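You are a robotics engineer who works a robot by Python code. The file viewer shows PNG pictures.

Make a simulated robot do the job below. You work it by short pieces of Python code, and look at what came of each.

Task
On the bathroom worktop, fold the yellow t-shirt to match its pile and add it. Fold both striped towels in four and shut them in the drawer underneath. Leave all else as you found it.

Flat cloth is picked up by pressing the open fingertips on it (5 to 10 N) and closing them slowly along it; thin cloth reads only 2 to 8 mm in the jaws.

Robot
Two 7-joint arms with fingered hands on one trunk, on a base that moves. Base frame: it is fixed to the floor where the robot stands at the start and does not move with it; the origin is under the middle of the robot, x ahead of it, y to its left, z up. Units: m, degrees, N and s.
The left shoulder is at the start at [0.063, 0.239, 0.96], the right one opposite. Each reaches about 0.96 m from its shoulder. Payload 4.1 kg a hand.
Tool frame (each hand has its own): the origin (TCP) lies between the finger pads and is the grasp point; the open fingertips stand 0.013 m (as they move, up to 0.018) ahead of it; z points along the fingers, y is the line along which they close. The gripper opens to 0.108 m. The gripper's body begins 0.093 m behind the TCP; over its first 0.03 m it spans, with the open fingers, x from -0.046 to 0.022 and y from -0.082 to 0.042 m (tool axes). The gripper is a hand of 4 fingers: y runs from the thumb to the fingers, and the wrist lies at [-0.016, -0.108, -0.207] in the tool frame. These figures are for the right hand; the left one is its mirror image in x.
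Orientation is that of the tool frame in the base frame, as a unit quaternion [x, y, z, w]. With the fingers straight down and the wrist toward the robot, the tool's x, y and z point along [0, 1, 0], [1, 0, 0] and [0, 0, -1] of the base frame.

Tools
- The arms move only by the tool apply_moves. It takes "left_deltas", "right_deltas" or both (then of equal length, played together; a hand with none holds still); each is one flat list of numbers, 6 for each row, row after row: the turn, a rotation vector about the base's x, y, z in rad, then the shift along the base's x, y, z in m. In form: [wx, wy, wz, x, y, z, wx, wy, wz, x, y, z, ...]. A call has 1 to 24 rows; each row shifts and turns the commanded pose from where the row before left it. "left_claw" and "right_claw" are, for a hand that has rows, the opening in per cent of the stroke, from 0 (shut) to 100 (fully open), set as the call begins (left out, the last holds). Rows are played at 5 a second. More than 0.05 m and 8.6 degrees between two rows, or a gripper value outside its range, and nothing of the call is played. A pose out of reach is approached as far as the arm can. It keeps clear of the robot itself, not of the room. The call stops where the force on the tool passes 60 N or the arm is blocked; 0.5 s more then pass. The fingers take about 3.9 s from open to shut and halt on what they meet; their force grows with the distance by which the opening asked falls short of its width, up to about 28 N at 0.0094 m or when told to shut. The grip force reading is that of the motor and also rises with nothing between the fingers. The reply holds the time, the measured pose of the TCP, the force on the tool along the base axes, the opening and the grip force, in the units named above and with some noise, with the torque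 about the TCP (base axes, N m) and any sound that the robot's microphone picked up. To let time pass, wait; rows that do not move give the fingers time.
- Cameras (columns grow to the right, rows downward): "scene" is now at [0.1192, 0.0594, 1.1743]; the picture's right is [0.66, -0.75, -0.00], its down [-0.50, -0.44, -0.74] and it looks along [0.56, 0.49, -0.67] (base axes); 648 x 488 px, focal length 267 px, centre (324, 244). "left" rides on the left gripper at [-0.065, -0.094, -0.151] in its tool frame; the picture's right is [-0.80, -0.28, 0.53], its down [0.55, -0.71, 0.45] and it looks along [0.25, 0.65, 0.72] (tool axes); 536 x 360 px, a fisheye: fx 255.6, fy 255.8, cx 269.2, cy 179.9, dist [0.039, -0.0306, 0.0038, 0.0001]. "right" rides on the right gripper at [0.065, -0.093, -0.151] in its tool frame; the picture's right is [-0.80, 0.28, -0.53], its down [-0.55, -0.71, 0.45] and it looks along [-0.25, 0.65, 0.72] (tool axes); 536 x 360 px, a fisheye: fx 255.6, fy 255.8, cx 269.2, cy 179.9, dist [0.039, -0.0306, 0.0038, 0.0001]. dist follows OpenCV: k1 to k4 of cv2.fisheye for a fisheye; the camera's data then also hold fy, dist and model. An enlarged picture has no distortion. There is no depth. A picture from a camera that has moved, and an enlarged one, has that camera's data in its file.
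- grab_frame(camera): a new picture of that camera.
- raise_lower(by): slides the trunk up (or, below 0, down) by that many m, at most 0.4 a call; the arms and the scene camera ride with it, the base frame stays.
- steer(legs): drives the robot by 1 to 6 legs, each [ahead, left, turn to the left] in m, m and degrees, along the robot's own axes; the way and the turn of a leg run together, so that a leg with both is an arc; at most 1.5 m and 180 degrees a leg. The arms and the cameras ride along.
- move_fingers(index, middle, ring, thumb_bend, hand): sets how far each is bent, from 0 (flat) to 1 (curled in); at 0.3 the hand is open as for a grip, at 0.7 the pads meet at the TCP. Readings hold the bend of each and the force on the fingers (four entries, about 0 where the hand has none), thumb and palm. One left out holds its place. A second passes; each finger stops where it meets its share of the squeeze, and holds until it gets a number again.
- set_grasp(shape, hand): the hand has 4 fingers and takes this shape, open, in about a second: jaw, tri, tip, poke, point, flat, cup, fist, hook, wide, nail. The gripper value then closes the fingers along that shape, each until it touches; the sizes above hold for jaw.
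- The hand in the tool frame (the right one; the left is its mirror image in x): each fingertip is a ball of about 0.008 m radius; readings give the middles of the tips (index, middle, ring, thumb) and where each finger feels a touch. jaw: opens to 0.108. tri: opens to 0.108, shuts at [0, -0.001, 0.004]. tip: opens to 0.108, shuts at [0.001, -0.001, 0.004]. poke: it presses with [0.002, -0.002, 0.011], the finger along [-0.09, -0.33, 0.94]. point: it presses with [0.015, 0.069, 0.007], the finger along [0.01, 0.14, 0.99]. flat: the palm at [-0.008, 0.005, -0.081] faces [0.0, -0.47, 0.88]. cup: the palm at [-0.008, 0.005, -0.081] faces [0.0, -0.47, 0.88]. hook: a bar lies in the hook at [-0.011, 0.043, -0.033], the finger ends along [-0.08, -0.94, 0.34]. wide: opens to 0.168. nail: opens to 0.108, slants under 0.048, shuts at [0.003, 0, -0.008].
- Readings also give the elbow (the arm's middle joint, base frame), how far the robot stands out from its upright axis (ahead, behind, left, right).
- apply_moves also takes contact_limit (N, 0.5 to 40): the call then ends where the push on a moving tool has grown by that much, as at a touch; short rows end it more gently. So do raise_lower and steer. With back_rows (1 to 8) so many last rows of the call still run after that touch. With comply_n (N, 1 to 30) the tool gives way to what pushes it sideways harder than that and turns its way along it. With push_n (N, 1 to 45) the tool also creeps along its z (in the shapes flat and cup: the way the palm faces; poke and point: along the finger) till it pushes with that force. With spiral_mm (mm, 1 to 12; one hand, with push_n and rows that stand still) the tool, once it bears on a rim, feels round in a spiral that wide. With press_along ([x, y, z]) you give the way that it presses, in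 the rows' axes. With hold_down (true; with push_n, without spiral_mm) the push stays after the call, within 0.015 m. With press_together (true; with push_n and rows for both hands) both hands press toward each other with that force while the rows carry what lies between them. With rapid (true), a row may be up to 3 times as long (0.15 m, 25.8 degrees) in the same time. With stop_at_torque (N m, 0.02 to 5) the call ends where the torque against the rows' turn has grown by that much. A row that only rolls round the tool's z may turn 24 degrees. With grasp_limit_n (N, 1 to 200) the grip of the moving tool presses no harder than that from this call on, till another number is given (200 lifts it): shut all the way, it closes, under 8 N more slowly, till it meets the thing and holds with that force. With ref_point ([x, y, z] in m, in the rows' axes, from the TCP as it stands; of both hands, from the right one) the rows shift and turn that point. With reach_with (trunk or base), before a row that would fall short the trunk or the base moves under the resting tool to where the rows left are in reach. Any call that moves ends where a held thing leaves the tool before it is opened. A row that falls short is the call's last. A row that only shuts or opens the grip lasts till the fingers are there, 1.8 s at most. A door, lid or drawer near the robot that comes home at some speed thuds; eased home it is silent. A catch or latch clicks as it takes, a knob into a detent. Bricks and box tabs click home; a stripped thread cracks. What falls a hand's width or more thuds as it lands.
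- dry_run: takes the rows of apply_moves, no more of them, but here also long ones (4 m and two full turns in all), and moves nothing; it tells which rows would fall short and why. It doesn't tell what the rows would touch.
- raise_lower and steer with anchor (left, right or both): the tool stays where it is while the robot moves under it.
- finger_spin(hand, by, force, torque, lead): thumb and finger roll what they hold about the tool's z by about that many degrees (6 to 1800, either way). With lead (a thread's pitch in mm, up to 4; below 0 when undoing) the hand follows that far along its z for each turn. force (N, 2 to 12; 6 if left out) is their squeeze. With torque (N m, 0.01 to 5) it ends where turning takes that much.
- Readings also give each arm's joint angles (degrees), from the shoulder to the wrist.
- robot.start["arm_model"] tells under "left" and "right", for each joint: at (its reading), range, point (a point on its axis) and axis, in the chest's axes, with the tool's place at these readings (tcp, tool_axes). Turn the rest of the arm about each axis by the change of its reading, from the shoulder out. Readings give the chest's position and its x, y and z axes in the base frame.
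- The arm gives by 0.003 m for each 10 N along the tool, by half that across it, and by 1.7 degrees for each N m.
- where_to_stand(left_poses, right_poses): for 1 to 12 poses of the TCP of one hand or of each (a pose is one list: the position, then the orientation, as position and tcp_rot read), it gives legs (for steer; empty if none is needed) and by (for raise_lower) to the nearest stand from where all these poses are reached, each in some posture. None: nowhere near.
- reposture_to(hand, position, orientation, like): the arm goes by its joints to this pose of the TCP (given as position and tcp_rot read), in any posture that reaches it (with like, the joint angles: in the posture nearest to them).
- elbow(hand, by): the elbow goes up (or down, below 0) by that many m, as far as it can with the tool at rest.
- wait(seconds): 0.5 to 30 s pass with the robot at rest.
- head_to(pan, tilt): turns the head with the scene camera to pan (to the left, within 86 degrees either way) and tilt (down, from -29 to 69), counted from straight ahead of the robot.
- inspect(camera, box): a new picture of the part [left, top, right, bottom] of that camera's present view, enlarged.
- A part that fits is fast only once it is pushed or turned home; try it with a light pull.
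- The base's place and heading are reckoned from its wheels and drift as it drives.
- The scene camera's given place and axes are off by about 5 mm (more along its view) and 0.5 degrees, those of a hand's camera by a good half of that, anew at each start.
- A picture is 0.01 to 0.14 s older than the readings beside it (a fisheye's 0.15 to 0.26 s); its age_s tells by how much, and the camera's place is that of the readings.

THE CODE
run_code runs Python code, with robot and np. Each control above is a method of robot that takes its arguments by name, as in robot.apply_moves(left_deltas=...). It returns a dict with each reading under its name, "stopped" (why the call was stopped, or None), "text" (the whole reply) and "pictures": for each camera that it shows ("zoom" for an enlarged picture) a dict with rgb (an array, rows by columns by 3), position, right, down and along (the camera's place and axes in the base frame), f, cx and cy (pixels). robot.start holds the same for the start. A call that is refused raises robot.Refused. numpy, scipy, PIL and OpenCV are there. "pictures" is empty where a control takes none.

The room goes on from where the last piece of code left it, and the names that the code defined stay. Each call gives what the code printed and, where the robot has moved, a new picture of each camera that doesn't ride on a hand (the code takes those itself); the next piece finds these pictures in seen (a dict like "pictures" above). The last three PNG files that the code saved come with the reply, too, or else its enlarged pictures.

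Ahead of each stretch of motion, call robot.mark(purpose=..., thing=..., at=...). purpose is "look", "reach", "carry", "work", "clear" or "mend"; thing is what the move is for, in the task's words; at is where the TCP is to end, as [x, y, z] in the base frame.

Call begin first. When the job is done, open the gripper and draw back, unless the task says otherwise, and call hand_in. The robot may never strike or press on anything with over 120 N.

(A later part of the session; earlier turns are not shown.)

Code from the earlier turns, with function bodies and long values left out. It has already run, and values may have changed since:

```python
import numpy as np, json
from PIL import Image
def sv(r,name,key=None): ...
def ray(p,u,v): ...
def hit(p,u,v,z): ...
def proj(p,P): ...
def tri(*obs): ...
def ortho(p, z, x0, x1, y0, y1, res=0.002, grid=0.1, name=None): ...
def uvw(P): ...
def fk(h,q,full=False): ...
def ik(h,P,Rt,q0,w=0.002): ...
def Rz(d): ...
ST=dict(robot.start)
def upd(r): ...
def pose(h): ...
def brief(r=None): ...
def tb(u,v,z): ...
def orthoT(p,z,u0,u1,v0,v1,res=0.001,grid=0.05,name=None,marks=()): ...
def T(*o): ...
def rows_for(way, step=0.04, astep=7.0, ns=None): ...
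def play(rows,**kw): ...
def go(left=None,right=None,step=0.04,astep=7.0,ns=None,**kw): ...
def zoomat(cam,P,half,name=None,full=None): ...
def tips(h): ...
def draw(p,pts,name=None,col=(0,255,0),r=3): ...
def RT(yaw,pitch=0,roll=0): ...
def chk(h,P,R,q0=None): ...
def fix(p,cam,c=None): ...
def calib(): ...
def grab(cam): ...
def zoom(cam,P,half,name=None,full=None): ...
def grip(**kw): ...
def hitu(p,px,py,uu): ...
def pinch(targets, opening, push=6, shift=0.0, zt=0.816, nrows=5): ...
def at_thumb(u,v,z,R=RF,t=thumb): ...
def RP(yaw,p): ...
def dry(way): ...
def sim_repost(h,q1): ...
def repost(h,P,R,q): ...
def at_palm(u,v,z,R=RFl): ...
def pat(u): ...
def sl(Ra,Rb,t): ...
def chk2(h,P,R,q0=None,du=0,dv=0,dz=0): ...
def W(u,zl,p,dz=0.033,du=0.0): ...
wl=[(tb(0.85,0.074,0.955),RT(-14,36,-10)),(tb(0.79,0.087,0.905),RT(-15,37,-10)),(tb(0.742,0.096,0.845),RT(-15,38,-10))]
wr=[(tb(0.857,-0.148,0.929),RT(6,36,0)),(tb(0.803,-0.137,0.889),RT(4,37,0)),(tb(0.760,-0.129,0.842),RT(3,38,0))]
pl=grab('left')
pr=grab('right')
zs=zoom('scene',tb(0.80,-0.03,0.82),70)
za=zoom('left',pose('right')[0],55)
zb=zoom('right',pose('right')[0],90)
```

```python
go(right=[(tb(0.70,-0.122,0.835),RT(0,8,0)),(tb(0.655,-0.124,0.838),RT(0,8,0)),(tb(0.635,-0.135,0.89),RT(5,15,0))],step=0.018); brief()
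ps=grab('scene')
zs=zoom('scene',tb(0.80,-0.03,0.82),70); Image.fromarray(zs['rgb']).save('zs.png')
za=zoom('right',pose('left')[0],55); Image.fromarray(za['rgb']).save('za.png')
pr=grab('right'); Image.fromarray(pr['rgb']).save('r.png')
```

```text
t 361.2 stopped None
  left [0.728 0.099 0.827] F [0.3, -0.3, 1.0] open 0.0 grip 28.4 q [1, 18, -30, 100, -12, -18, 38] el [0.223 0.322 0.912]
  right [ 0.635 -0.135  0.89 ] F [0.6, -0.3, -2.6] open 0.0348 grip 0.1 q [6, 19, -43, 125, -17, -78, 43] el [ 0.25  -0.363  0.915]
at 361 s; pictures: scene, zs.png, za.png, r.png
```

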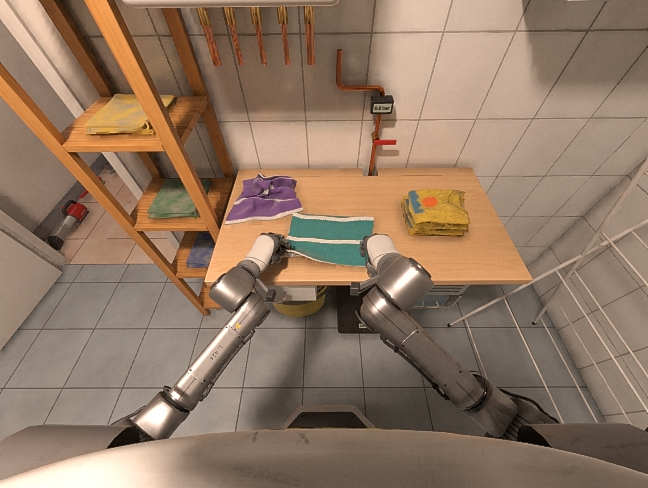

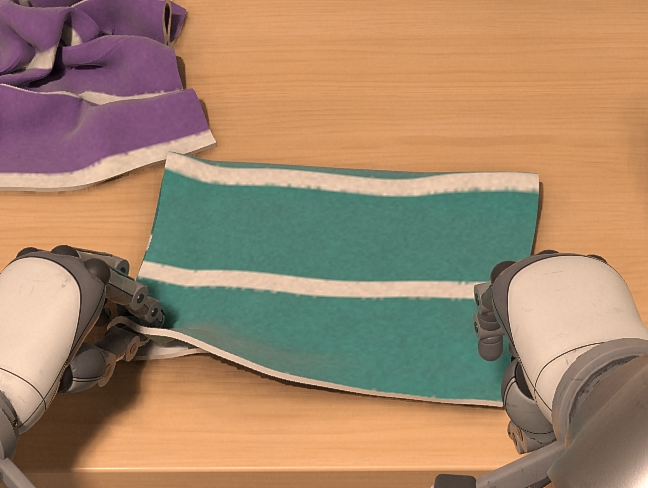

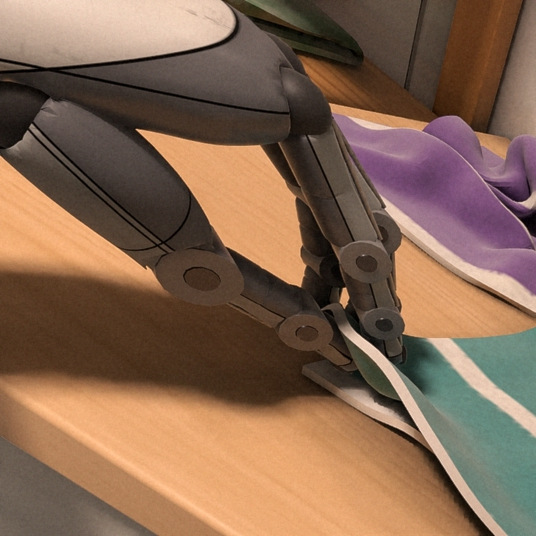

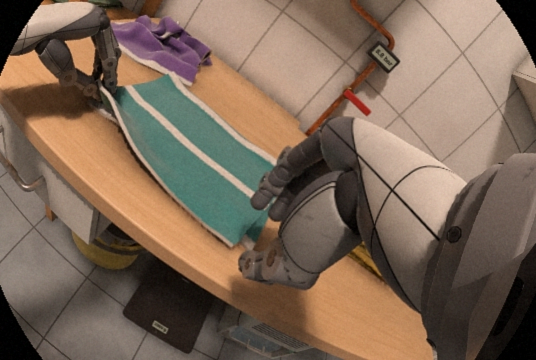

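```python
zb=zoom('right',tb(0.71,-0.16,0.81),50); Image.fromarray(zb['rgb']).save('zb.png')
za=zoom('left',tb(0.71,-0.16,0.81),40); Image.fromarray(za['rgb']).save('za.png')
orthoT(zs,0.812,0.60,1.0,-0.30,0.15,res=0.0007,name='o.png')
```

```text
at 361 s; pictures: zb.png, za.png, o.png
```

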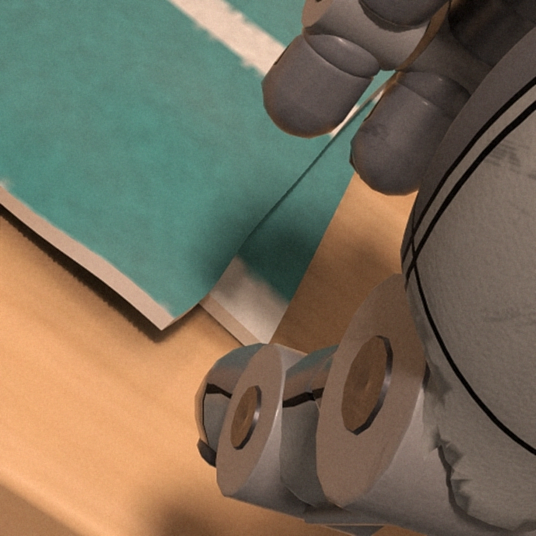

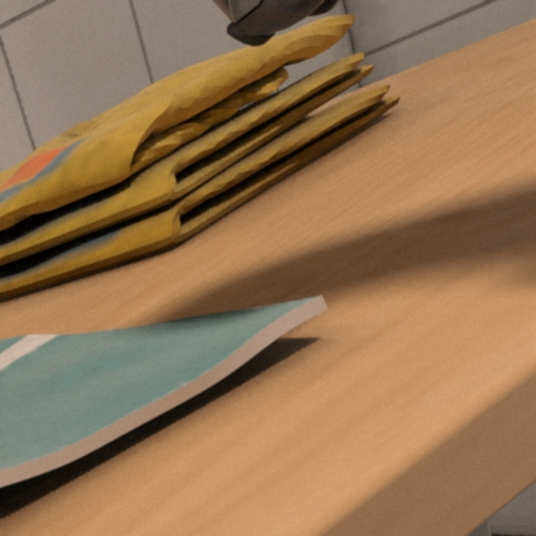

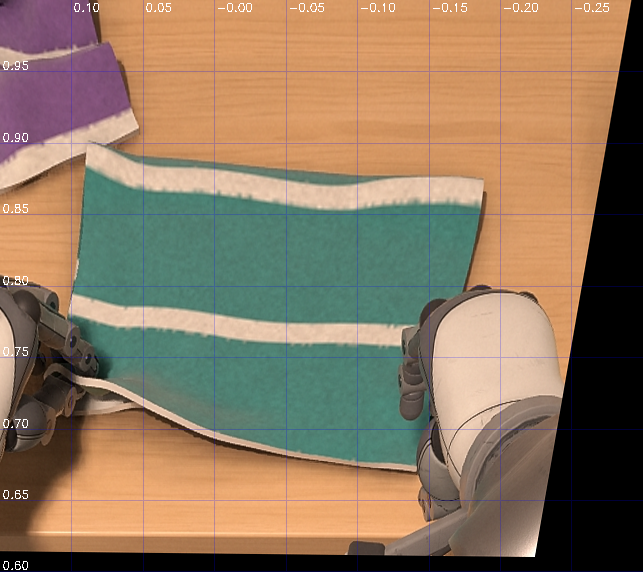

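```python
robot.mark(purpose='clear',thing='teal striped towel',at=[float(x) for x in tb(0.60,0.15,0.89)])
go(left=(tb(0.735,0.091,0.835),RT(-15,30,-10)),step=0.012)
go(left=[(tb(0.732,0.092,0.838),RT(-12,18,-6))],ns=[4],left_claw=32)
go(left=[(tb(0.665,0.10,0.840),RT(-8,18,-3)),(tb(0.60,0.15,0.89),RT(0,25,0))],step=0.022); brief()
ps=grab('scene')
zs=zoom('scene',tb(0.80,-0.03,0.82),70); orthoT(zs,0.812,0.60,1.0,-0.30,0.15,res=0.0007,name='o.png')
pl=grab('left'); Image.fromarray(pl['rgb']).save('l.png')
pr=grab('right'); Image.fromarray(pr['rgb']).save('r.png')
```

```text
t 365.8 stopped None
  left [0.601 0.15  0.891] F [-0.3, 0.4, 0.4] open 0.0359 grip 0.1 q [-9, 21, -38, 129, -31, -62, 47] el [0.151 0.338 0.917]
  right [ 0.635 -0.136  0.89 ] F [0.0, -0.4, -0.3] open 0.0348 grip 0.1 q [6, 19, -42, 125, -17, -78, 43] el [ 0.251 -0.363  0.915]
at 366 s; pictures: scene, o.png, l.png, r.png
```

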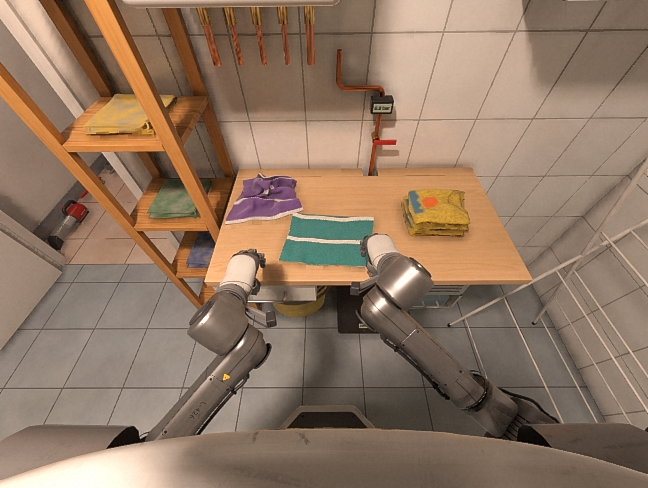

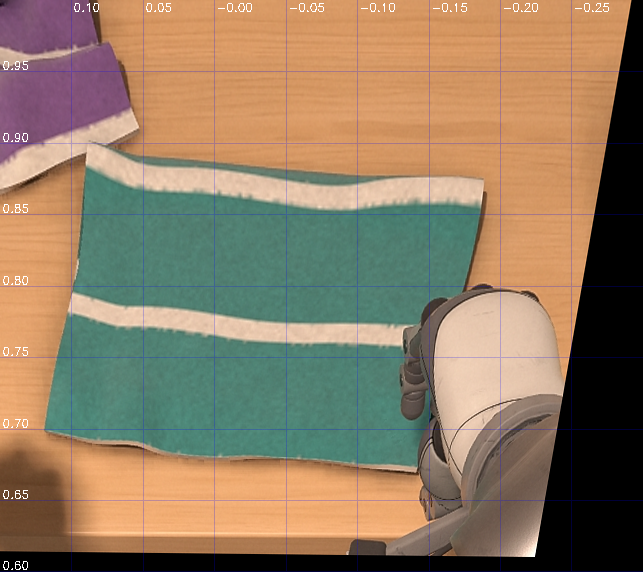

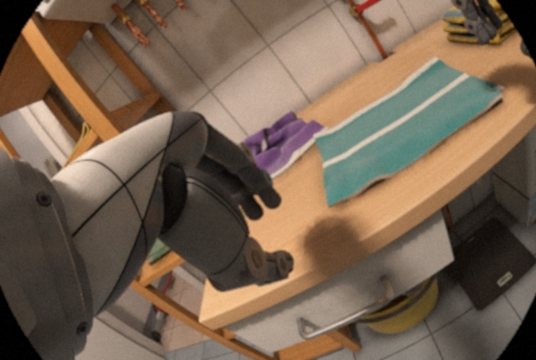

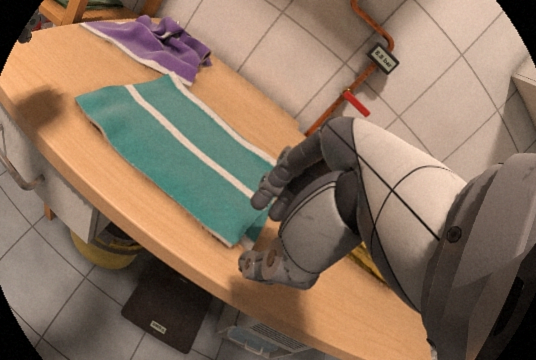

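```python
H=tb(0.62,0.17,0.70)
za=zoom('left',H,70); Image.fromarray(za['rgb']).save('za.png')
zb=zoom('right',H,60); Image.fromarray(zb['rgb']).save('zb.png')
zc=zoom('scene',H,55); Image.fromarray(zc['rgb']).save('zc.png')
```

```text
at 366 s; pictures: za.png, zb.png, zc.png
```

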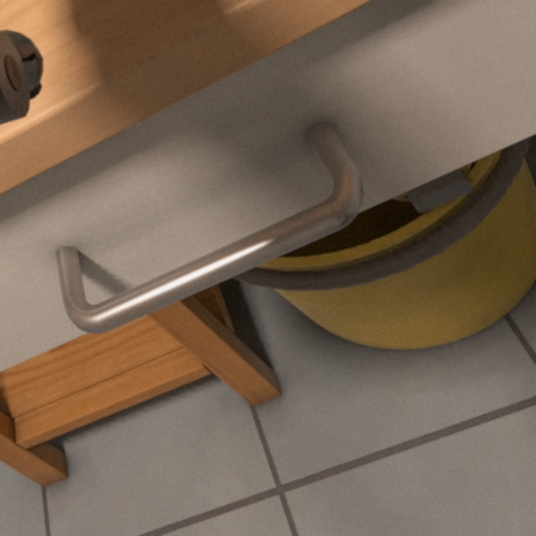

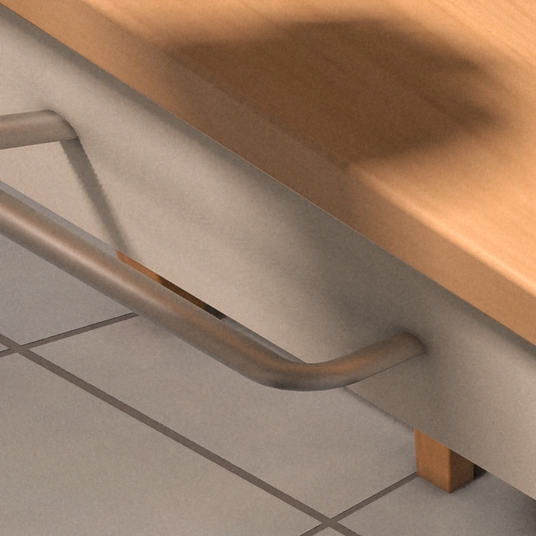

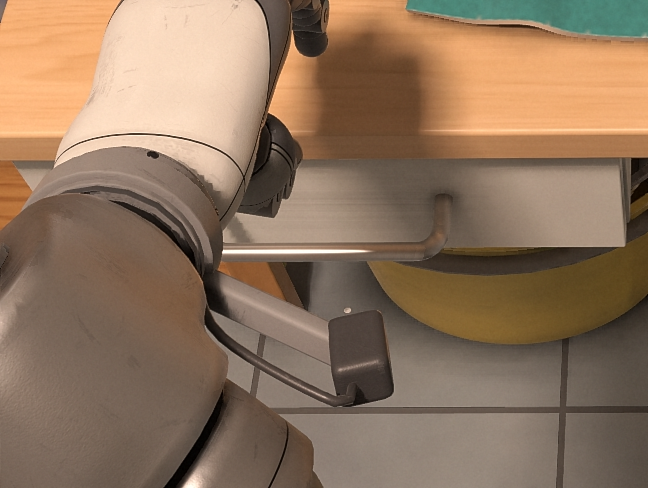

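```python
a=T((za,322,132),(zb,414,344),(zc,444,199)); print('right root',a)
b=T((za,67,253),(zb,66,126)); print('left root',b)
zh=(a[0][2]+b[0][2])/2
for p,px in ((za,(200,277)),(za,(110,315)),(za,(300,229)),(zb,(100,275)),(zb,(200,332)),(zc,(300,252)),(zc,(400,251))):
    print(uvw(hit(p,*px,zh)))
print('front lower right',T((zc,625,246),(pl,453,259)), uvw(hitu(zc,625,246,a[0][0])), uvw(hitu(zc,618,158,a[0][0])), uvw(hitu(zc,14,161,a[0][0])))
print('slab lower edge',uvw(hitu(zc,400,158,0.631)),uvw(hitu(zc,400,134,0.631)))
print('bar dia',np.linalg.norm(hit(zc,350,243,zh)-hit(zc,350,261,zh))*0.75)
```

```text
right root (array([0.65 , 0.109, 0.7  ]), [0.0012, 0.0006, 0.0017])
left root (array([0.655, 0.241, 0.696]), [0.0008, 0.0008])
[0.62  0.181 0.698]
[0.621 0.224 0.698]
[0.621 0.136 0.698]
[0.619 0.175 0.698]
[0.619 0.144 0.698]
[0.618 0.185 0.698]
[0.618 0.13  0.698]
front lower right (array([0.65 , 0.012, 0.64 ]), [0.0021, 0.0021]) [0.65  0.011 0.636] [0.65  0.012 0.741] [0.65  0.331 0.744]
slab lower edge [0.631 0.12  0.778] [0.631 0.117 0.803]
bar dia 0.0079598482018075
at 366 s; pictures: none, as the robot has not moved
```

```python
BAR=np.array([0.619,0.175,0.698])
def barpose(u,p,dz=-0.004,v=0.178):
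    R=RT(0,p,0); return (tb(u,v,BAR[2])-R@np.array([0.004,0,dz]),R)
way=[(tb(0.555,0.17,0.80),RT(0,42,0)),barpose(0.619,52,0.04),barpose(0.619,52),barpose(0.52,48),barpose(0.42,36),barpose(0.32,24)]
q=None
for w in way: q=chk('left',*w,q)
dry({'left':way})
```

```text
left [0.555 0.17  0.8  ] q [-12, 37, -50, 106, -79, -49, 108] err 0.0 0.0 elbow [0.126 0.428 0.967] wrist [0.336 0.186 0.882]
left [0.587 0.174 0.723] q [-2, 34, -57, 80, -98, -58, 136] err 0.0 0.0 elbow [0.189 0.409 0.949] wrist [0.358 0.19  0.765]
left [0.622 0.174 0.696] q [2, 31, -57, 71, -99, -57, 142] err 0.0 0.0 elbow [0.221 0.39  0.94 ] wrist [0.392 0.19  0.738]
left [0.523 0.174 0.695] q [-8, 35, -59, 81, -99, -60, 137] err 0.0 0.0 elbow [0.151 0.412 0.953] wrist [0.297 0.19  0.753]
left [0.422 0.174 0.695] q [-18, 40, -61, 94, -91, -57, 126] err 0.0 0.0 elbow [0.083 0.434 0.982] wrist [0.213 0.19  0.799]
left [0.322 0.174 0.694] q [-27, 43, -64, 102, -85, -57, 118] err 0.0 0.0 elbow [0.027 0.448 1.017] wrist [0.139 0.19  0.839]
every row is in reach
left fingertips at the last pose, as now bent (base frame): [[0.24, 0.299, 0.701], [0.233, 0.315, 0.701], [0.225, 0.33, 0.705], [0.194, 0.287, 0.681]]
at 366 s; pictures: scene
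```

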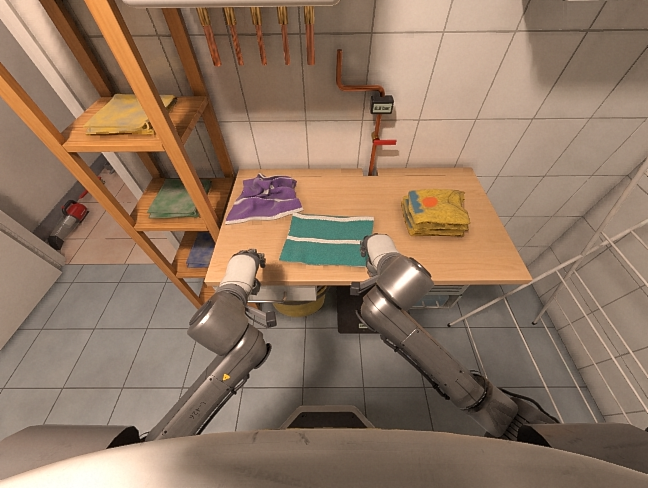

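```python
robot.mark(purpose='reach',thing='drawer handle',at=[float(x) for x in way[2][0]])
go(left=way[:3],step=[0.035,0.028,0.012],left_claw=30); brief()
print(np.array([uvw(t) for t in tips('left')]))
zb=zoom('right',H,60); draw(zb,[tb(*BAR)],'zb.png')
za=zoom('left',pose('left')[0],90); draw(za,[tb(*BAR)],'za.png')
```

```text
t 368.6 stopped None
  left [0.621 0.174 0.696] F [-2.0, -1.0, 0.1] open 0.0317 grip 0.0 q [-8, 22, -34, 73, -122, -42, 148] el [0.159 0.346 0.919]
  right [ 0.635 -0.136  0.89 ] F [-0.2, 1.0, -0.3] open 0.0348 grip 0.1 q [6, 19, -42, 125, -17, -78, 43] el [ 0.251 -0.363  0.915]
[[0.64  0.166 0.713]
 [0.638 0.184 0.711]
 [0.636 0.201 0.715]
 [0.609 0.176 0.675]]
at 369 s; pictures: scene, zb.png, za.png
```

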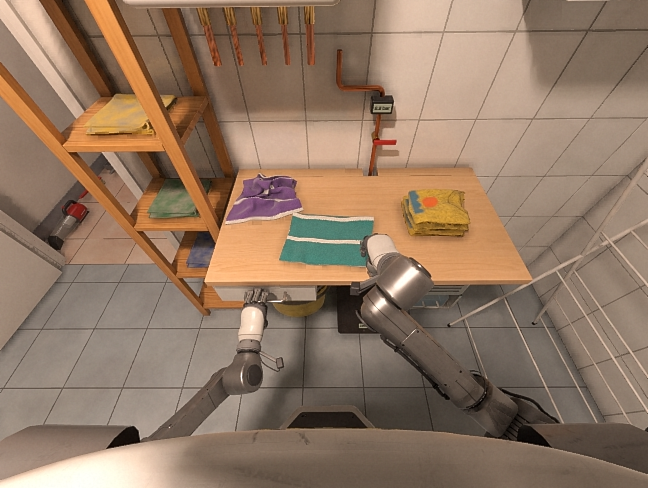

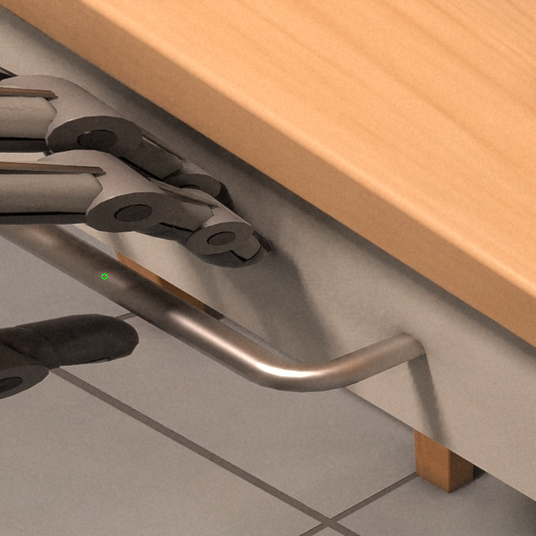

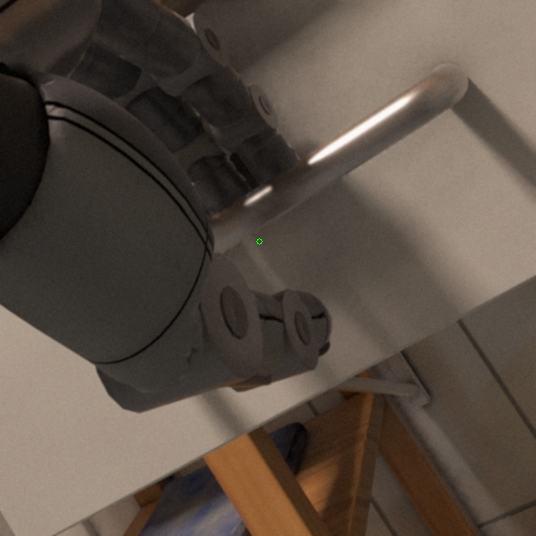

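```python
BAR=np.array([0.618,0.175,0.701])
r=upd(robot.apply_moves(left_deltas=list(np.r_[0,0,0,tb(-0.001,0,0.003)])+[0.]*18,left_claw=0)); brief()
print(r['left_finger forces'])
robot.mark(purpose='work',thing='drawer',at=[float(x) for x in tb(0.34,0.174,0.70)])
P0,R0=pose('left')
r=go(left=[(P0+tb(-0.02,0,0),R0),(P0+tb(-0.17,0,0),R0)],step=[0.007,0.02],comply_n=8); brief(); print(r['left_finger forces'], r.get('sound'))
ps=grab('scene')
zs=zoom('scene',tb(0.55,0.17,0.70),75); Image.fromarray(zs['rgb']).save('zs.png')
pr=grab('right'); Image.fromarray(pr['rgb']).save('r.png')
```

```text
t 369.9 stopped None
  left [0.621 0.174 0.699] F [-0.2, -0.3, 0.2] open 0.0018 grip 0.0 q [-8, 22, -34, 73, -121, -42, 147] el [0.157 0.347 0.92 ]
  right [ 0.635 -0.136  0.89 ] F [-0.2, 1.1, -0.2] open 0.0348 grip 0.0 q [6, 19, -42, 125, -17, -78, 43] el [ 0.251 -0.363  0.915]
[0.0, 0.2, 0.8, 0.0, 0.1, 0.1]
t 372.6 stopped None
  left [0.451 0.175 0.696] F [-0.4, 2.0, -2.6] open 0.0 grip 27.8 q [-24, 28, -42, 82, -125, -55, 148] el [0.047 0.373 0.956]
  right [ 0.635 -0.135  0.89 ] F [-0.3, 0.1, -0.1] open 0.0348 grip 0.1 q [6, 19, -42, 125, -17, -78, 43] el [ 0.251 -0.363  0.915]
[0.0, 0.0, 1.8, 0.1, 31.3, 0.0] None
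at 373 s; pictures: scene, zs.png, r.png
```

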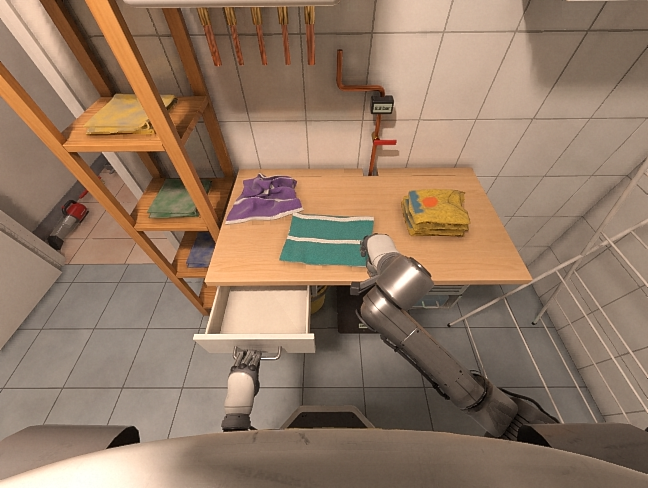

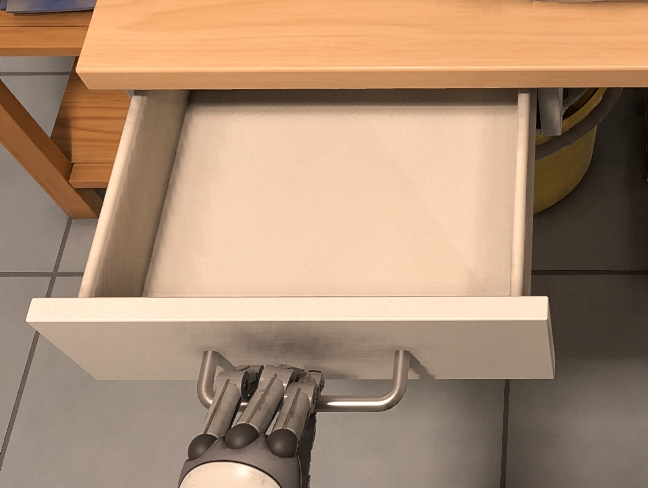

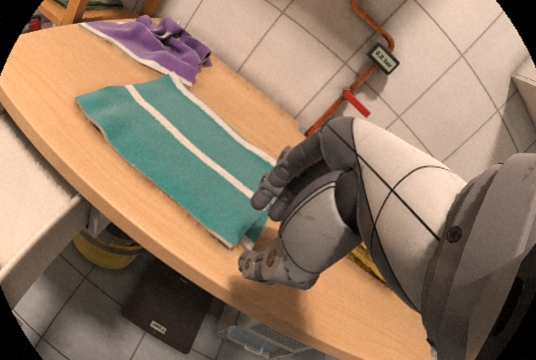

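```python
P0,R0=pose('left')
w=[(P0+tb(-0.135,0,0.002),RT(0,44,0))]
dry({'left':w})
r=go(left=w,step=0.012,contact_limit=9); brief(); print(r['left_finger forces'], r.get('sound'))
ps=grab('scene')
zs=zoom('scene',tb(0.50,0.17,0.70),85); Image.fromarray(zs['rgb']).save('zs.png')
```

```text
every row is in reach
left fingertips at the last pose, as now bent (base frame): [[0.219, 0.289, 0.703], [0.209, 0.301, 0.699], [0.203, 0.319, 0.707], [0.21, 0.29, 0.698]]
STOPPED stopped in row 12 (left hand): the force on the tool changed by as much as was asked; the commanded pose now lies on the row's line, as far along as the tool got
t 378.3 stopped stopped in row 12 (left hand): the force on the tool changed by as much as was asked; the commanded pose now lies on the row's line, as far along as the tool got
  left [0.331 0.175 0.695] F [-2.8, 0.6, -1.7] open 0.0 grip 27.8 q [-35, 32, -46, 87, -125, -57, 146] el [-0.023  0.386  1.002]
  right [ 0.635 -0.135  0.89 ] F [0.4, 0.0, -1.6] open 0.0348 grip 0.0 q [6, 19, -42, 125, -17, -78, 43] el [ 0.251 -0.363  0.915]
[0.0, 0.0, 1.8, 0.1, 0.1, 0.0] None
at 378 s; pictures: scene, zs.png
```

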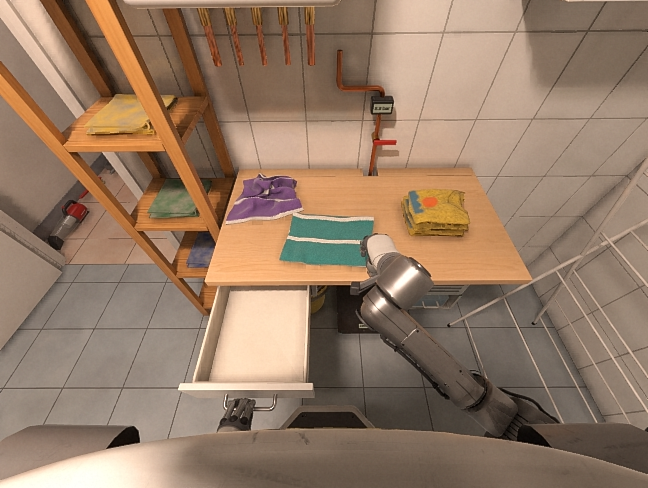

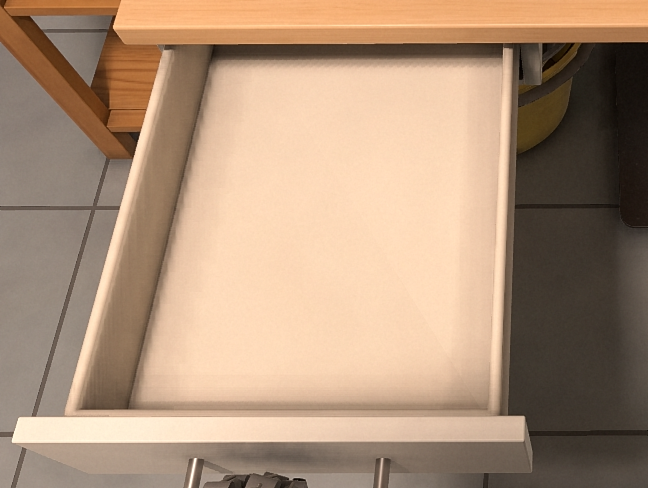

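```python
zr=zoom('right',tb(0.58,0.12,0.70),90); Image.fromarray(zr['rgb']).save('zr.png')
pl=grab('left'); Image.fromarray(pl['rgb']).save('l.png')
print('handle roots',uvw(hit(zs,197,460,0.701)),uvw(hit(zs,383,460,0.701)))
uf=uvw(hit(zs,383,460,0.701))[0]
print('front top',uvw(hitu(zs,13,442,uf)),uvw(hitu(zs,525,441,uf)))
zt=uvw(hitu(zs,525,441,uf))[2]
print('front top inner',uvw(hit(zs,19,417,zt)),uvw(hit(zs,525,416,zt)))
for z in (0.73,0.74,0.75):
    print(z,'wall tops L',uvw(hit(zs,72,405,z)),uvw(hit(zs,168,48,z)),'R',uvw(hit(zs,494,405,z)),uvw(hit(zs,508,48,z)))
for z in (0.645,0.655,0.665):
    print(z,'floor L',uvw(hit(zs,129,408,z)),uvw(hit(zs,210,55,z)))
```

```text
handle roots [0.356 0.237 0.701] [0.355 0.111 0.701]
front top [0.355 0.326 0.782] [0.355 0.012 0.77 ]
front top inner [0.371 0.332 0.77 ] [0.369 0.012 0.77 ]
0.73 wall tops L [0.385 0.319 0.73 ] [0.655 0.317 0.73 ] R [0.383 0.035 0.73 ] [0.652 0.034 0.73 ]
0.74 wall tops L [0.383 0.314 0.74 ] [0.649 0.313 0.74 ] R [0.381 0.034 0.74 ] [0.646 0.033 0.74 ]
0.75 wall tops L [0.381 0.31  0.75 ] [0.644 0.308 0.75 ] R [0.379 0.034 0.75 ] [0.641 0.032 0.75 ]
0.645 floor L [0.399 0.314 0.645] [0.694 0.315 0.645]
0.655 floor L [0.397 0.31  0.655] [0.688 0.311 0.655]
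0.665 floor L [0.395 0.306 0.665] [0.683 0.307 0.665]
at 378 s; pictures: zr.png, l.png
```

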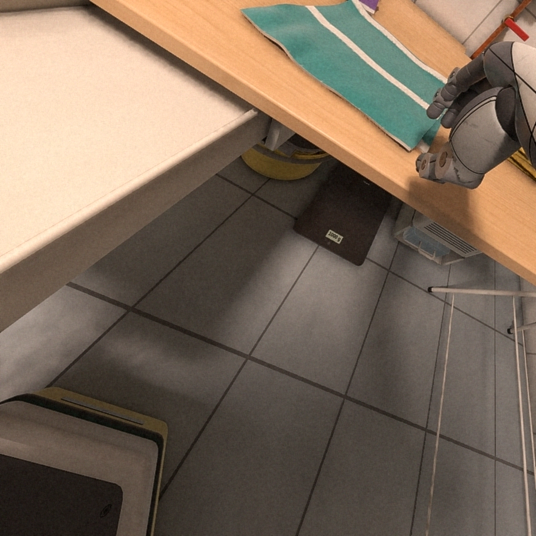

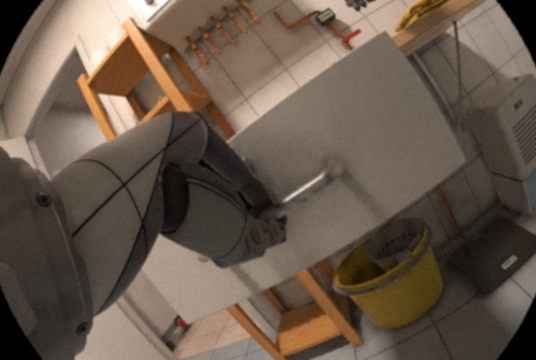

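```python
yaw=-6
CL=(0.842,-0.043); CR=(0.735,-0.031)
RLp=RT(-90+yaw,1.3,0); RRp=RT(90+yaw,1.3,0)
P0,R0=pose('left')
wl=[(P0-R0[:,2]*0.04,R0),(tb(0.29,0.19,0.82),RT(-5,32,0)),(tb(0.42,0.19,0.89),RT(-25,20,0)),(tb(0.66,0.13,0.92),RT(-60,8,0)),(tb(CL[0],CL[1],0.87),RLp),(tb(*CL,0.825),RLp)]
q=None
for w in wl: q=chk('left',*w,q)
for w in [(tb(*CL,1.0),RLp),(tb(0.565,0.08,0.92),RT(-90)),(tb(0.565,0.08,0.81),RT(-90)),(tb(0.565,0.21,0.69),RT(-90))]: q=chk('left',*w,q)
wr=[(tb(0.68,-0.10,0.90),RT(45,8,0)),(tb(*CR,0.87),RRp),(tb(*CR,0.825),RRp)]
q=None
for w in wr: q=chk('right',*w,q)
for w in [(tb(*CR,1.0),RRp),(tb(0.457,0.08,0.92),RT(90)),(tb(0.457,0.08,0.81),RT(90)),(tb(0.457,0.21,0.69),RT(90))]: q=chk('right',*w,q)
dry({'left':wl})
```

```text
left [0.303 0.175 0.723] q [-39, 35, -46, 93, -125, -58, 144] err 0.0 0.0 elbow [-0.047  0.395  1.025] wrist [0.08  0.193 0.793]
left [0.29 0.19 0.82] q [-51, 46, -41, 120, -107, -41, 124] err 0.0 0.0 elbow [-0.085  0.444  1.113] wrist [0.091 0.224 0.938]
left [0.42 0.19 0.89] q [-14, 71, -61, 141, -48, -43, 85] err 0.0 0.0 elbow [0.134 0.569 1.136] wrist [0.271 0.278 1.047]
left [0.66 0.13 0.92] q [76, 67, -116, 112, -14, -5, 93] err 0.0 0.0 elbow [0.467 0.493 1.303] wrist [0.606 0.256 1.11 ]
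left [ 0.842 -0.043  0.87 ] q [79, 13, -131, 25, 7, 58, 76] err 0.0 0.1 elbow [0.575 0.186 1.193] wrist [0.869 0.068 1.075]
left [ 0.842 -0.043  0.825] q [74, 7, -146, 15, 23, 61, 72] err 0.004 1.2 elbow [0.556 0.166 1.146] wrist [0.862 0.069 1.031]
left [ 0.842 -0.043  1.   ] q [98, 21, -139, 50, 18, 54, 76] err 0.0 0.0 elbow [0.589 0.206 1.336] wrist [0.87  0.067 1.204]
left [0.565 0.08  0.92 ] q [92, 56, -133, 119, -7, 3, 74] err 0.0 0.0 elbow [0.52  0.423 1.361] wrist [0.581 0.188 1.127]
left [0.565 0.08  0.81 ] q [75, 50, -126, 108, -9, 1, 68] err 0.0 0.0 elbow [0.525 0.42  1.255] wrist [0.581 0.188 1.017]
left [0.565 0.21  0.69 ] q [54, 56, -117, 88, -9, 16, 49] err 0.0 0.0 elbow [0.451 0.478 1.163] wrist [0.581 0.318 0.897]
right [ 0.68 -0.1   0.9 ] q [23, 32, -40, 120, 31, -67, 15] err 0.0 0.0 elbow [ 0.363 -0.433  0.983] wrist [ 0.595 -0.208  1.09 ]
right [ 0.735 -0.031  0.87 ] q [42, 23, -41, 91, 66, -72, -32] err 0.0 0.0 elbow [ 0.471 -0.355  1.032] wrist [ 0.739 -0.145  1.074]
right [ 0.735 -0.031  0.825] q [40, 21, -43, 86, 65, -68, -37] err 0.0 0.0 elbow [ 0.462 -0.347  1.02 ] wrist [ 0.739 -0.145  1.029]
right [ 0.735 -0.031  1.   ] q [50, 26, -36, 101, 72, -82, -21] err 0.0 0.0 elbow [ 0.507 -0.368  1.084] wrist [ 0.739 -0.145  1.204]
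right [0.457 0.08  0.92 ] q [29, 15, -61, 132, 40, -87, 1] err 0.0 0.0 elbow [ 0.395 -0.316  0.96 ] wrist [ 0.473 -0.028  1.127]
right [0.457 0.08  0.81 ] q [22, 17, -66, 120, 34, -73, -8] err 0.0 0.0 elbow [ 0.348 -0.336  0.938] wrist [ 0.473 -0.028  1.017]
right [0.457 0.21  0.69 ] q [23, -2, -73, 84, 29, -55, -13] err 0.0 0.0 elbow [ 0.338 -0.209  0.93 ] wrist [0.473 0.102 0.897]
every row is in reach
left fingertips at the last pose, as now bent (base frame): [[0.774, 0.317, 0.823], [0.786, 0.326, 0.823], [0.807, 0.328, 0.828], [0.776, 0.326, 0.824]]
at 378 s; pictures: scene
```

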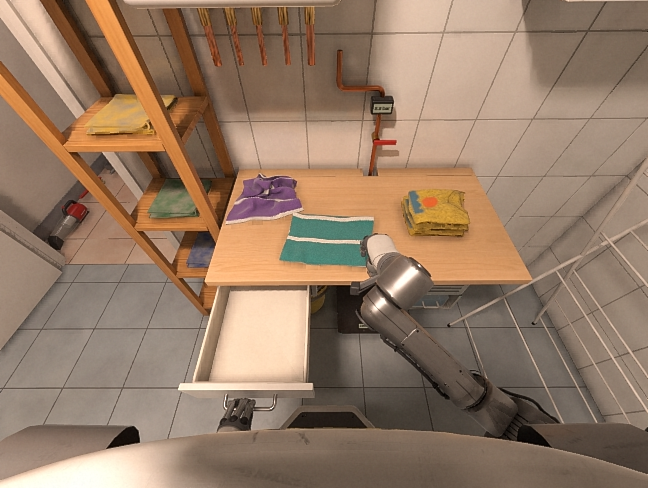

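```python
for dz in (0,-0.08):
    print('dz',dz)
    q=[40,21,-43,86,65,-68,-37]
    for w in [(tb(*CL,0.82),RLp),(tb(*CL,1.0),RLp),(tb(0.565,0.08,0.92),RT(-90)),(tb(0.565,0.08,0.81),RT(-90)),(tb(0.565,0.21,0.69),RT(-90))]: q=chk2('left',*w,q,dz=dz)
    q=[40,21,-43,86,65,-68,-37]
    for w in [(tb(*CR,0.82),RRp),(tb(*CR,1.0),RRp),(tb(0.457,0.08,0.92),RT(90)),(tb(0.457,0.08,0.81),RT(90)),(tb(0.457,0.21,0.69),RT(90))]: q=chk2('right',*w,q,dz=dz)
wl=[(P0-R0[:,2]*0.04,R0),(tb(0.29,0.19,0.80),RT(0,25,0)),(tb(0.38,0.19,0.86),RT(0,12,0)),(tb(0.58,0.17,0.89),RT(-15,5,0)),(tb(0.72,0.10,0.90),RT(-55,3,0)),(tb(CL[0],CL[1],0.87),RLp),(tb(*CL,0.825),RLp)]
q=None
for w in wl: q=chk('left',*w,q)
```

```text
dz 0
left [ 0.842 -0.043  0.82 ] q [68, 3, -42, 22, 87, -68, -81] err 0.002 0.6 elbow [0.553 0.138 1.149] wrist [0.866 0.068 1.025]
left [ 0.842 -0.043  1.   ] q [68, 18, -40, 60, 86, -80, -52] err 0.0 0.0 elbow [0.57  0.232 1.175] wrist [0.87  0.068 1.204]
left [0.565 0.08  0.92 ] q [25, 40, -35, 130, 69, -81, -23] err 0.0 0.0 elbow [0.368 0.436 1.02 ] wrist [0.581 0.188 1.127]
left [0.565 0.08  0.81 ] q [18, 37, -42, 119, 61, -72, -34] err 0.0 0.0 elbow [0.331 0.421 0.988] wrist [0.581 0.188 1.017]
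left [0.565 0.21  0.69 ] q [11, 42, -37, 100, 72, -62, -62] err 0.0 0.0 elbow [0.282 0.455 0.995] wrist [0.581 0.318 0.897]
right [ 0.735 -0.031  0.82 ] q [40, 21, -43, 85, 65, -68, -37] err 0.0 0.0 elbow [ 0.461 -0.346  1.019] wrist [ 0.739 -0.145  1.024]
right [ 0.735 -0.031  1.   ] q [50, 27, -37, 101, 72, -81, -21] err 0.0 0.0 elbow [ 0.508 -0.369  1.085] wrist [ 0.739 -0.145  1.204]
right [0.457 0.08  0.92 ] q [29, 15, -61, 132, 40, -87, 1] err 0.0 0.0 elbow [ 0.396 -0.316  0.96 ] wrist [ 0.473 -0.028  1.127]
right [0.457 0.08  0.81 ] q [22, 17, -67, 120, 34, -73, -8] err 0.0 0.0 elbow [ 0.349 -0.336  0.939] wrist [ 0.473 -0.028  1.017]
right [0.457 0.21  0.69 ] q [23, -2, -74, 84, 29, -55, -13] err 0.0 0.0 elbow [ 0.339 -0.21   0.931] wrist [0.473 0.102 0.897]
dz -0.08
left [ 0.842 -0.043  0.82 ] q [63, 11, -37, 49, 80, -77, -63] err 0.0 0.0 elbow [0.553 0.199 1.052] wrist [0.87  0.068 1.024]
left [ 0.842 -0.043  1.   ] q [72, 18, -33, 63, 84, -88, -47] err 0.0 0.0 elbow [0.577 0.228 1.12 ] wrist [0.87  0.068 1.204]
left [0.565 0.08  0.92 ] q [29, 38, -26, 135, 76, -92, -16] err 0.0 0.0 elbow [0.399 0.42  0.95 ] wrist [0.581 0.188 1.127]
left [0.565 0.08  0.81 ] q [20, 36, -33, 128, 65, -83, -28] err 0.0 0.0 elbow [0.346 0.415 0.912] wrist [0.581 0.188 1.017]
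left [0.565 0.21  0.69 ] q [9, 43, -28, 112, 72, -73, -55] err 0.0 0.0 elbow [0.271 0.464 0.919] wrist [0.581 0.318 0.897]
right [ 0.735 -0.031  0.82 ] q [43, 24, -40, 94, 67, -74, -29] err 0.0 0.0 elbow [ 0.479 -0.36   0.963] wrist [ 0.739 -0.145  1.024]
right [ 0.735 -0.031  1.   ] q [56, 28, -33, 103, 77, -87, -16] err 0.0 0.0 elbow [ 0.531 -0.368  1.046] wrist [ 0.739 -0.145  1.204]
right [0.457 0.08  0.92 ] q [40, 15, -57, 138, 49, -93, 12] err 0.0 0.0 elbow [ 0.454 -0.302  0.923] wrist [ 0.473 -0.028  1.127]
right [0.457 0.08  0.81 ] q [30, 18, -65, 129, 38, -80, 2] err 0.0 0.0 elbow [ 0.398 -0.335  0.886] wrist [ 0.473 -0.028  1.017]
right [0.457 0.21  0.69 ] q [29, 1, -74, 97, 30, -63, -3] err 0.0 0.0 elbow [ 0.376 -0.224  0.867] wrist [0.473 0.102 0.897]
left [0.303 0.175 0.723] q [-39, 35, -46, 93, -125, -58, 144] err 0.0 0.0 elbow [-0.047  0.395  1.025] wrist [0.08  0.193 0.793]
left [0.29 0.19 0.8 ] q [-50, 43, -45, 121, -93, -42, 111] err 0.0 0.0 elbow [-0.088  0.428  1.097] wrist [0.104 0.206 0.942]
left [0.38 0.19 0.86] q [-28, 48, -57, 143, -46, -67, 72] err 0.0 0.0 elbow [0.032 0.473 1.037] wrist [0.231 0.206 1.04 ]
left [0.58 0.17 0.89] q [12, 51, -51, 137, 5, -73, 58] err 0.0 0.0 elbow [0.278 0.497 1.035] wrist [0.463 0.218 1.087]
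left [0.72 0.1  0.9 ] q [38, 47, -51, 112, 54, -55, 8] err 0.0 0.0 elbow [0.426 0.452 1.087] wrist [0.665 0.207 1.101]
left [ 0.842 -0.043  0.87 ] q [64, 10, -42, 43, 84, -72, -67] err 0.0 0.0 elbow [0.554 0.19  1.135] wrist [0.87  0.068 1.074]
left [ 0.842 -0.043  0.825] q [68, 3, -43, 22, 89, -69, -81] err 0.001 0.3 elbow [0.554 0.137 1.153] wrist [0.868 0.068 1.03 ]
at 378 s; pictures: none, as the robot has not moved
```

```python
robot.mark(purpose='clear',thing='drawer handle',at=[float(x) for x in tb(0.29,0.19,0.80)])
grip(left=30,n=1)
P0,R0=pose('left')
go(left=[(P0-R0[:,2]*0.04,R0),(tb(0.295,0.19,0.80),RT(0,25,0))],step=[0.014,0.03]); brief()
robot.mark(purpose='reach',thing='middle of the teal striped towel',at=[float(x) for x in tb(*CL,0.82)])
wl=[(tb(0.40,0.19,0.87),RT(0,12,0)),(tb(0.58,0.17,0.92),RT(-15,5,0)),(tb(0.72,0.10,0.96),RT(-55,3,0))]
wr=[(tb(0.645,-0.135,0.90),RT(15,12,0)),(tb(0.665,-0.125,0.93),RT(35,8,0)),(tb(0.69,-0.11,0.96),RT(58,4,0))]
go(left=wl,right=wr,step=0.045,astep=8,left_claw=65,right_claw=65); brief()
upd(robot.raise_lower(by=-0.08)); brief(); print(uvw(ST['chest position']))
ps=grab('scene')
zs=zoom('scene',tb(0.50,0.17,0.70),85); Image.fromarray(zs['rgb']).save('zs.png')
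```

```text
t 382.3 stopped None
  left [0.297 0.19  0.799] F [-0.5, -0.3, 0.1] open 0.033 grip 0.0 q [-55, 37, -36, 120, -97, -33, 111] el [-0.116  0.389  1.1  ]
  right [ 0.635 -0.136  0.89 ] F [-0.4, -1.2, -0.3] open 0.0348 grip 0.1 q [6, 19, -42, 125, -17, -78, 43] el [ 0.251 -0.363  0.915]
t 384.5 stopped None
  left [0.398 0.191 0.867] F [-0.2, -0.4, -0.1] open 0.0699 grip 0.0 q [-26, 47, -56, 144, -44, -69, 69] el [0.045 0.472 1.027]
  right [ 0.646 -0.135  0.899] F [-0.4, -0.2, 1.1] open 0.0702 grip 0.1 q [10, 24, -40, 127, -3, -77, 37] el [ 0.28  -0.392  0.931]
t 386.0 stopped None
  left [0.398 0.19  0.788] F [-1.2, -0.2, 1.5] open 0.0702 grip 0.1 q [-25, 47, -57, 144, -43, -69, 70] el [0.048 0.474 0.947]
  right [ 0.646 -0.134  0.82 ] F [0.4, -0.9, 0.2] open 0.0702 grip 0.1 q [10, 24, -40, 127, -3, -77, 37] el [ 0.28  -0.392  0.851]
[ 0.118 -0.021  1.2  ]
at 386 s; pictures: scene, zs.png
```

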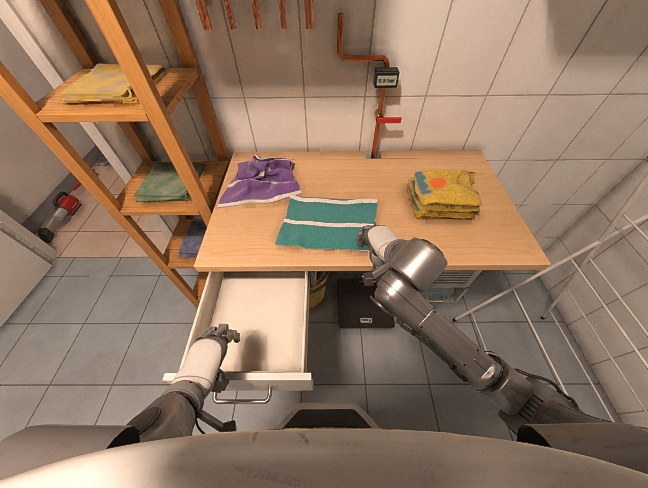

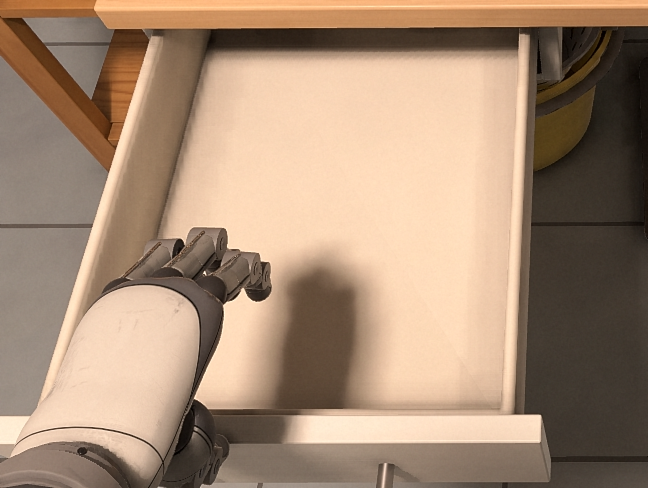

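```python
_go0=go
def go(left=None,right=None,step=0.04,astep=7.0,ns=None,tol=0.012,**kw):
    r=_go0(left=left,right=right,step=step,astep=astep,ns=ns,**kw)
    if not any(k in kw for k in('contact_limit','push_n','comply_n')):
        for h,w in(('left',left),('right',right)):
            if w is None: continue
            P=(w[-1] if isinstance(w,list) else w)[0]
            e=np.linalg.norm(pose(h)[0]-P)
            if e>tol:
                brief(); print([l for l in r['text'].split('\n') if 'short' in l or 'stop' in l]); raise RuntimeError('%s is %.3f off its goal'%(h,e))
    return r
print(np.array([uvw(t) for t in tips('left')]))
wl=[(tb(0.46,0.19,0.83),RT(0,8,0)),(tb(0.58,0.17,0.875),RT(-15,5,0)),(tb(0.72,0.10,0.885),RT(-55,3,0)),(tb(*CL,0.865),RLp)]
wr=[(tb(0.645,-0.135,0.85),RT(20,10,0)),(tb(0.665,-0.125,0.875),RT(38,8,0)),(tb(0.695,-0.09,0.88),RT(62,4,0)),(tb(*CR,0.865),RRp)]
dry({'left':wl,'right':wr})
q=None
for w in wl: q=chk('left',*w,q)
```

```text
[[0.442 0.181 0.793]
 [0.441 0.2   0.793]
 [0.44  0.218 0.798]
 [0.357 0.196 0.775]]
left hand would fall short: row 1, 2, 3, 4 (row 1: joint 4 at its end (1 is at the shoulder); short by 0.073 m and 4.0 degrees; another posture of the arm reaches the last pose; with reach_with the robot looks for a place from which the rows are in reach)
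left fingertips at the last pose, as now bent (base frame): [[0.783, 0.281, 0.862], [0.801, 0.287, 0.862], [0.818, 0.293, 0.866], [0.767, 0.366, 0.861]]
right fingertips at the last pose, as now bent (base frame): [[0.653, 0.325, 0.861], [0.671, 0.332, 0.862], [0.688, 0.338, 0.866], [0.694, 0.251, 0.861]]
left [0.46 0.19 0.83] q [-25, 14, -37, 143, -31, -75, 30] err 0.028 6.0 elbow [0.037 0.28  0.85 ] wrist [0.324 0.177 0.988]
left [0.58  0.17  0.875] q [3, 13, -19, 143, 7, -100, 14] err 0.0 0.0 elbow [0.24  0.29  0.827] wrist [0.463 0.218 1.072]
left [0.72  0.1   0.885] q [28, 15, -12, 114, 43, -96, -15] err 0.0 0.0 elbow [0.4   0.291 0.887] wrist [0.665 0.207 1.086]
left [ 0.842 -0.043  0.865] q [61, 5, -17, 53, 61, -90, -62] err 0.0 0.0 elbow [0.544 0.171 1.037] wrist [0.87  0.068 1.069]
at 386 s; pictures: scene
```

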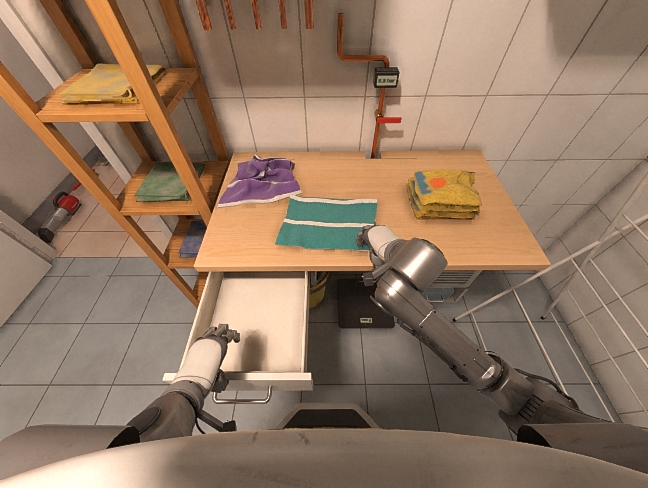

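```python
wl=[(tb(0.46,0.19,0.797),RT(-3,10,0)),(tb(0.54,0.18,0.825),RT(-15,6,0)),(tb(0.61,0.16,0.86),RT(-30,4,0)),(tb(0.72,0.10,0.88),RT(-58,3,0)),(tb(*CL,0.865),RLp)]
wr=[(tb(0.643,-0.135,0.84),RT(17,11,0)),(tb(0.65,-0.132,0.86),RT(28,9,0)),(tb(0.665,-0.125,0.875),RT(42,7,0)),(tb(0.695,-0.09,0.88),RT(62,4,0)),(tb(*CR,0.865),RRp)]
rows=rows_for({'left':wl,'right':wr},0.04,7.5); print(len(rows['left']))
print(robot.dry_run(left_deltas=rows['left'].ravel().tolist(),right_deltas=rows['right'].ravel().tolist())['text'])
q=None
for w in wl: q=chk('left',*w,q)
```

```text
18
left hand would fall short: row 1, 2, 3, 4, 5 (row 1: joint 4 at its end (1 is at the shoulder); short by 0.021 m and 1.0 degrees; another posture of the arm reaches the last pose; with reach_with the robot looks for a place from which the rows are in reach)
left fingertips at the last pose, as now bent (base frame): [[0.783, 0.281, 0.862], [0.801, 0.287, 0.862], [0.818, 0.293, 0.866], [0.767, 0.367, 0.861]]
right fingertips at the last pose, as now bent (base frame): [[0.653, 0.325, 0.861], [0.671, 0.331, 0.862], [0.688, 0.338, 0.866], [0.695, 0.25, 0.861]]
left [0.46  0.19  0.797] q [-12, 50, -56, 143, -29, -73, 69] err 0.007 1.3 elbow [0.132 0.491 0.937] wrist [0.316 0.213 0.972]
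left [0.54  0.18  0.825] q [34, 70, -86, 143, -7, -67, 89] err 0.001 0.1 elbow [0.344 0.551 1.089] wrist [0.42  0.229 1.019]
left [0.61 0.16 0.86] q [50, 72, -86, 137, 14, -50, 74] err 0.0 0.0 elbow [0.394 0.541 1.148] wrist [0.512 0.235 1.059]
left [0.72 0.1  0.88] q [82, 61, -106, 116, 52, -20, 38] err 0.0 0.0 elbow [0.499 0.458 1.242] wrist [0.671 0.209 1.081]
left [ 0.842 -0.043  0.865] q [73, 22, -63, 55, 106, -65, -58] err 0.0 0.0 elbow [0.578 0.241 1.124] wrist [0.87  0.068 1.069]
at 386 s; pictures: scene
```

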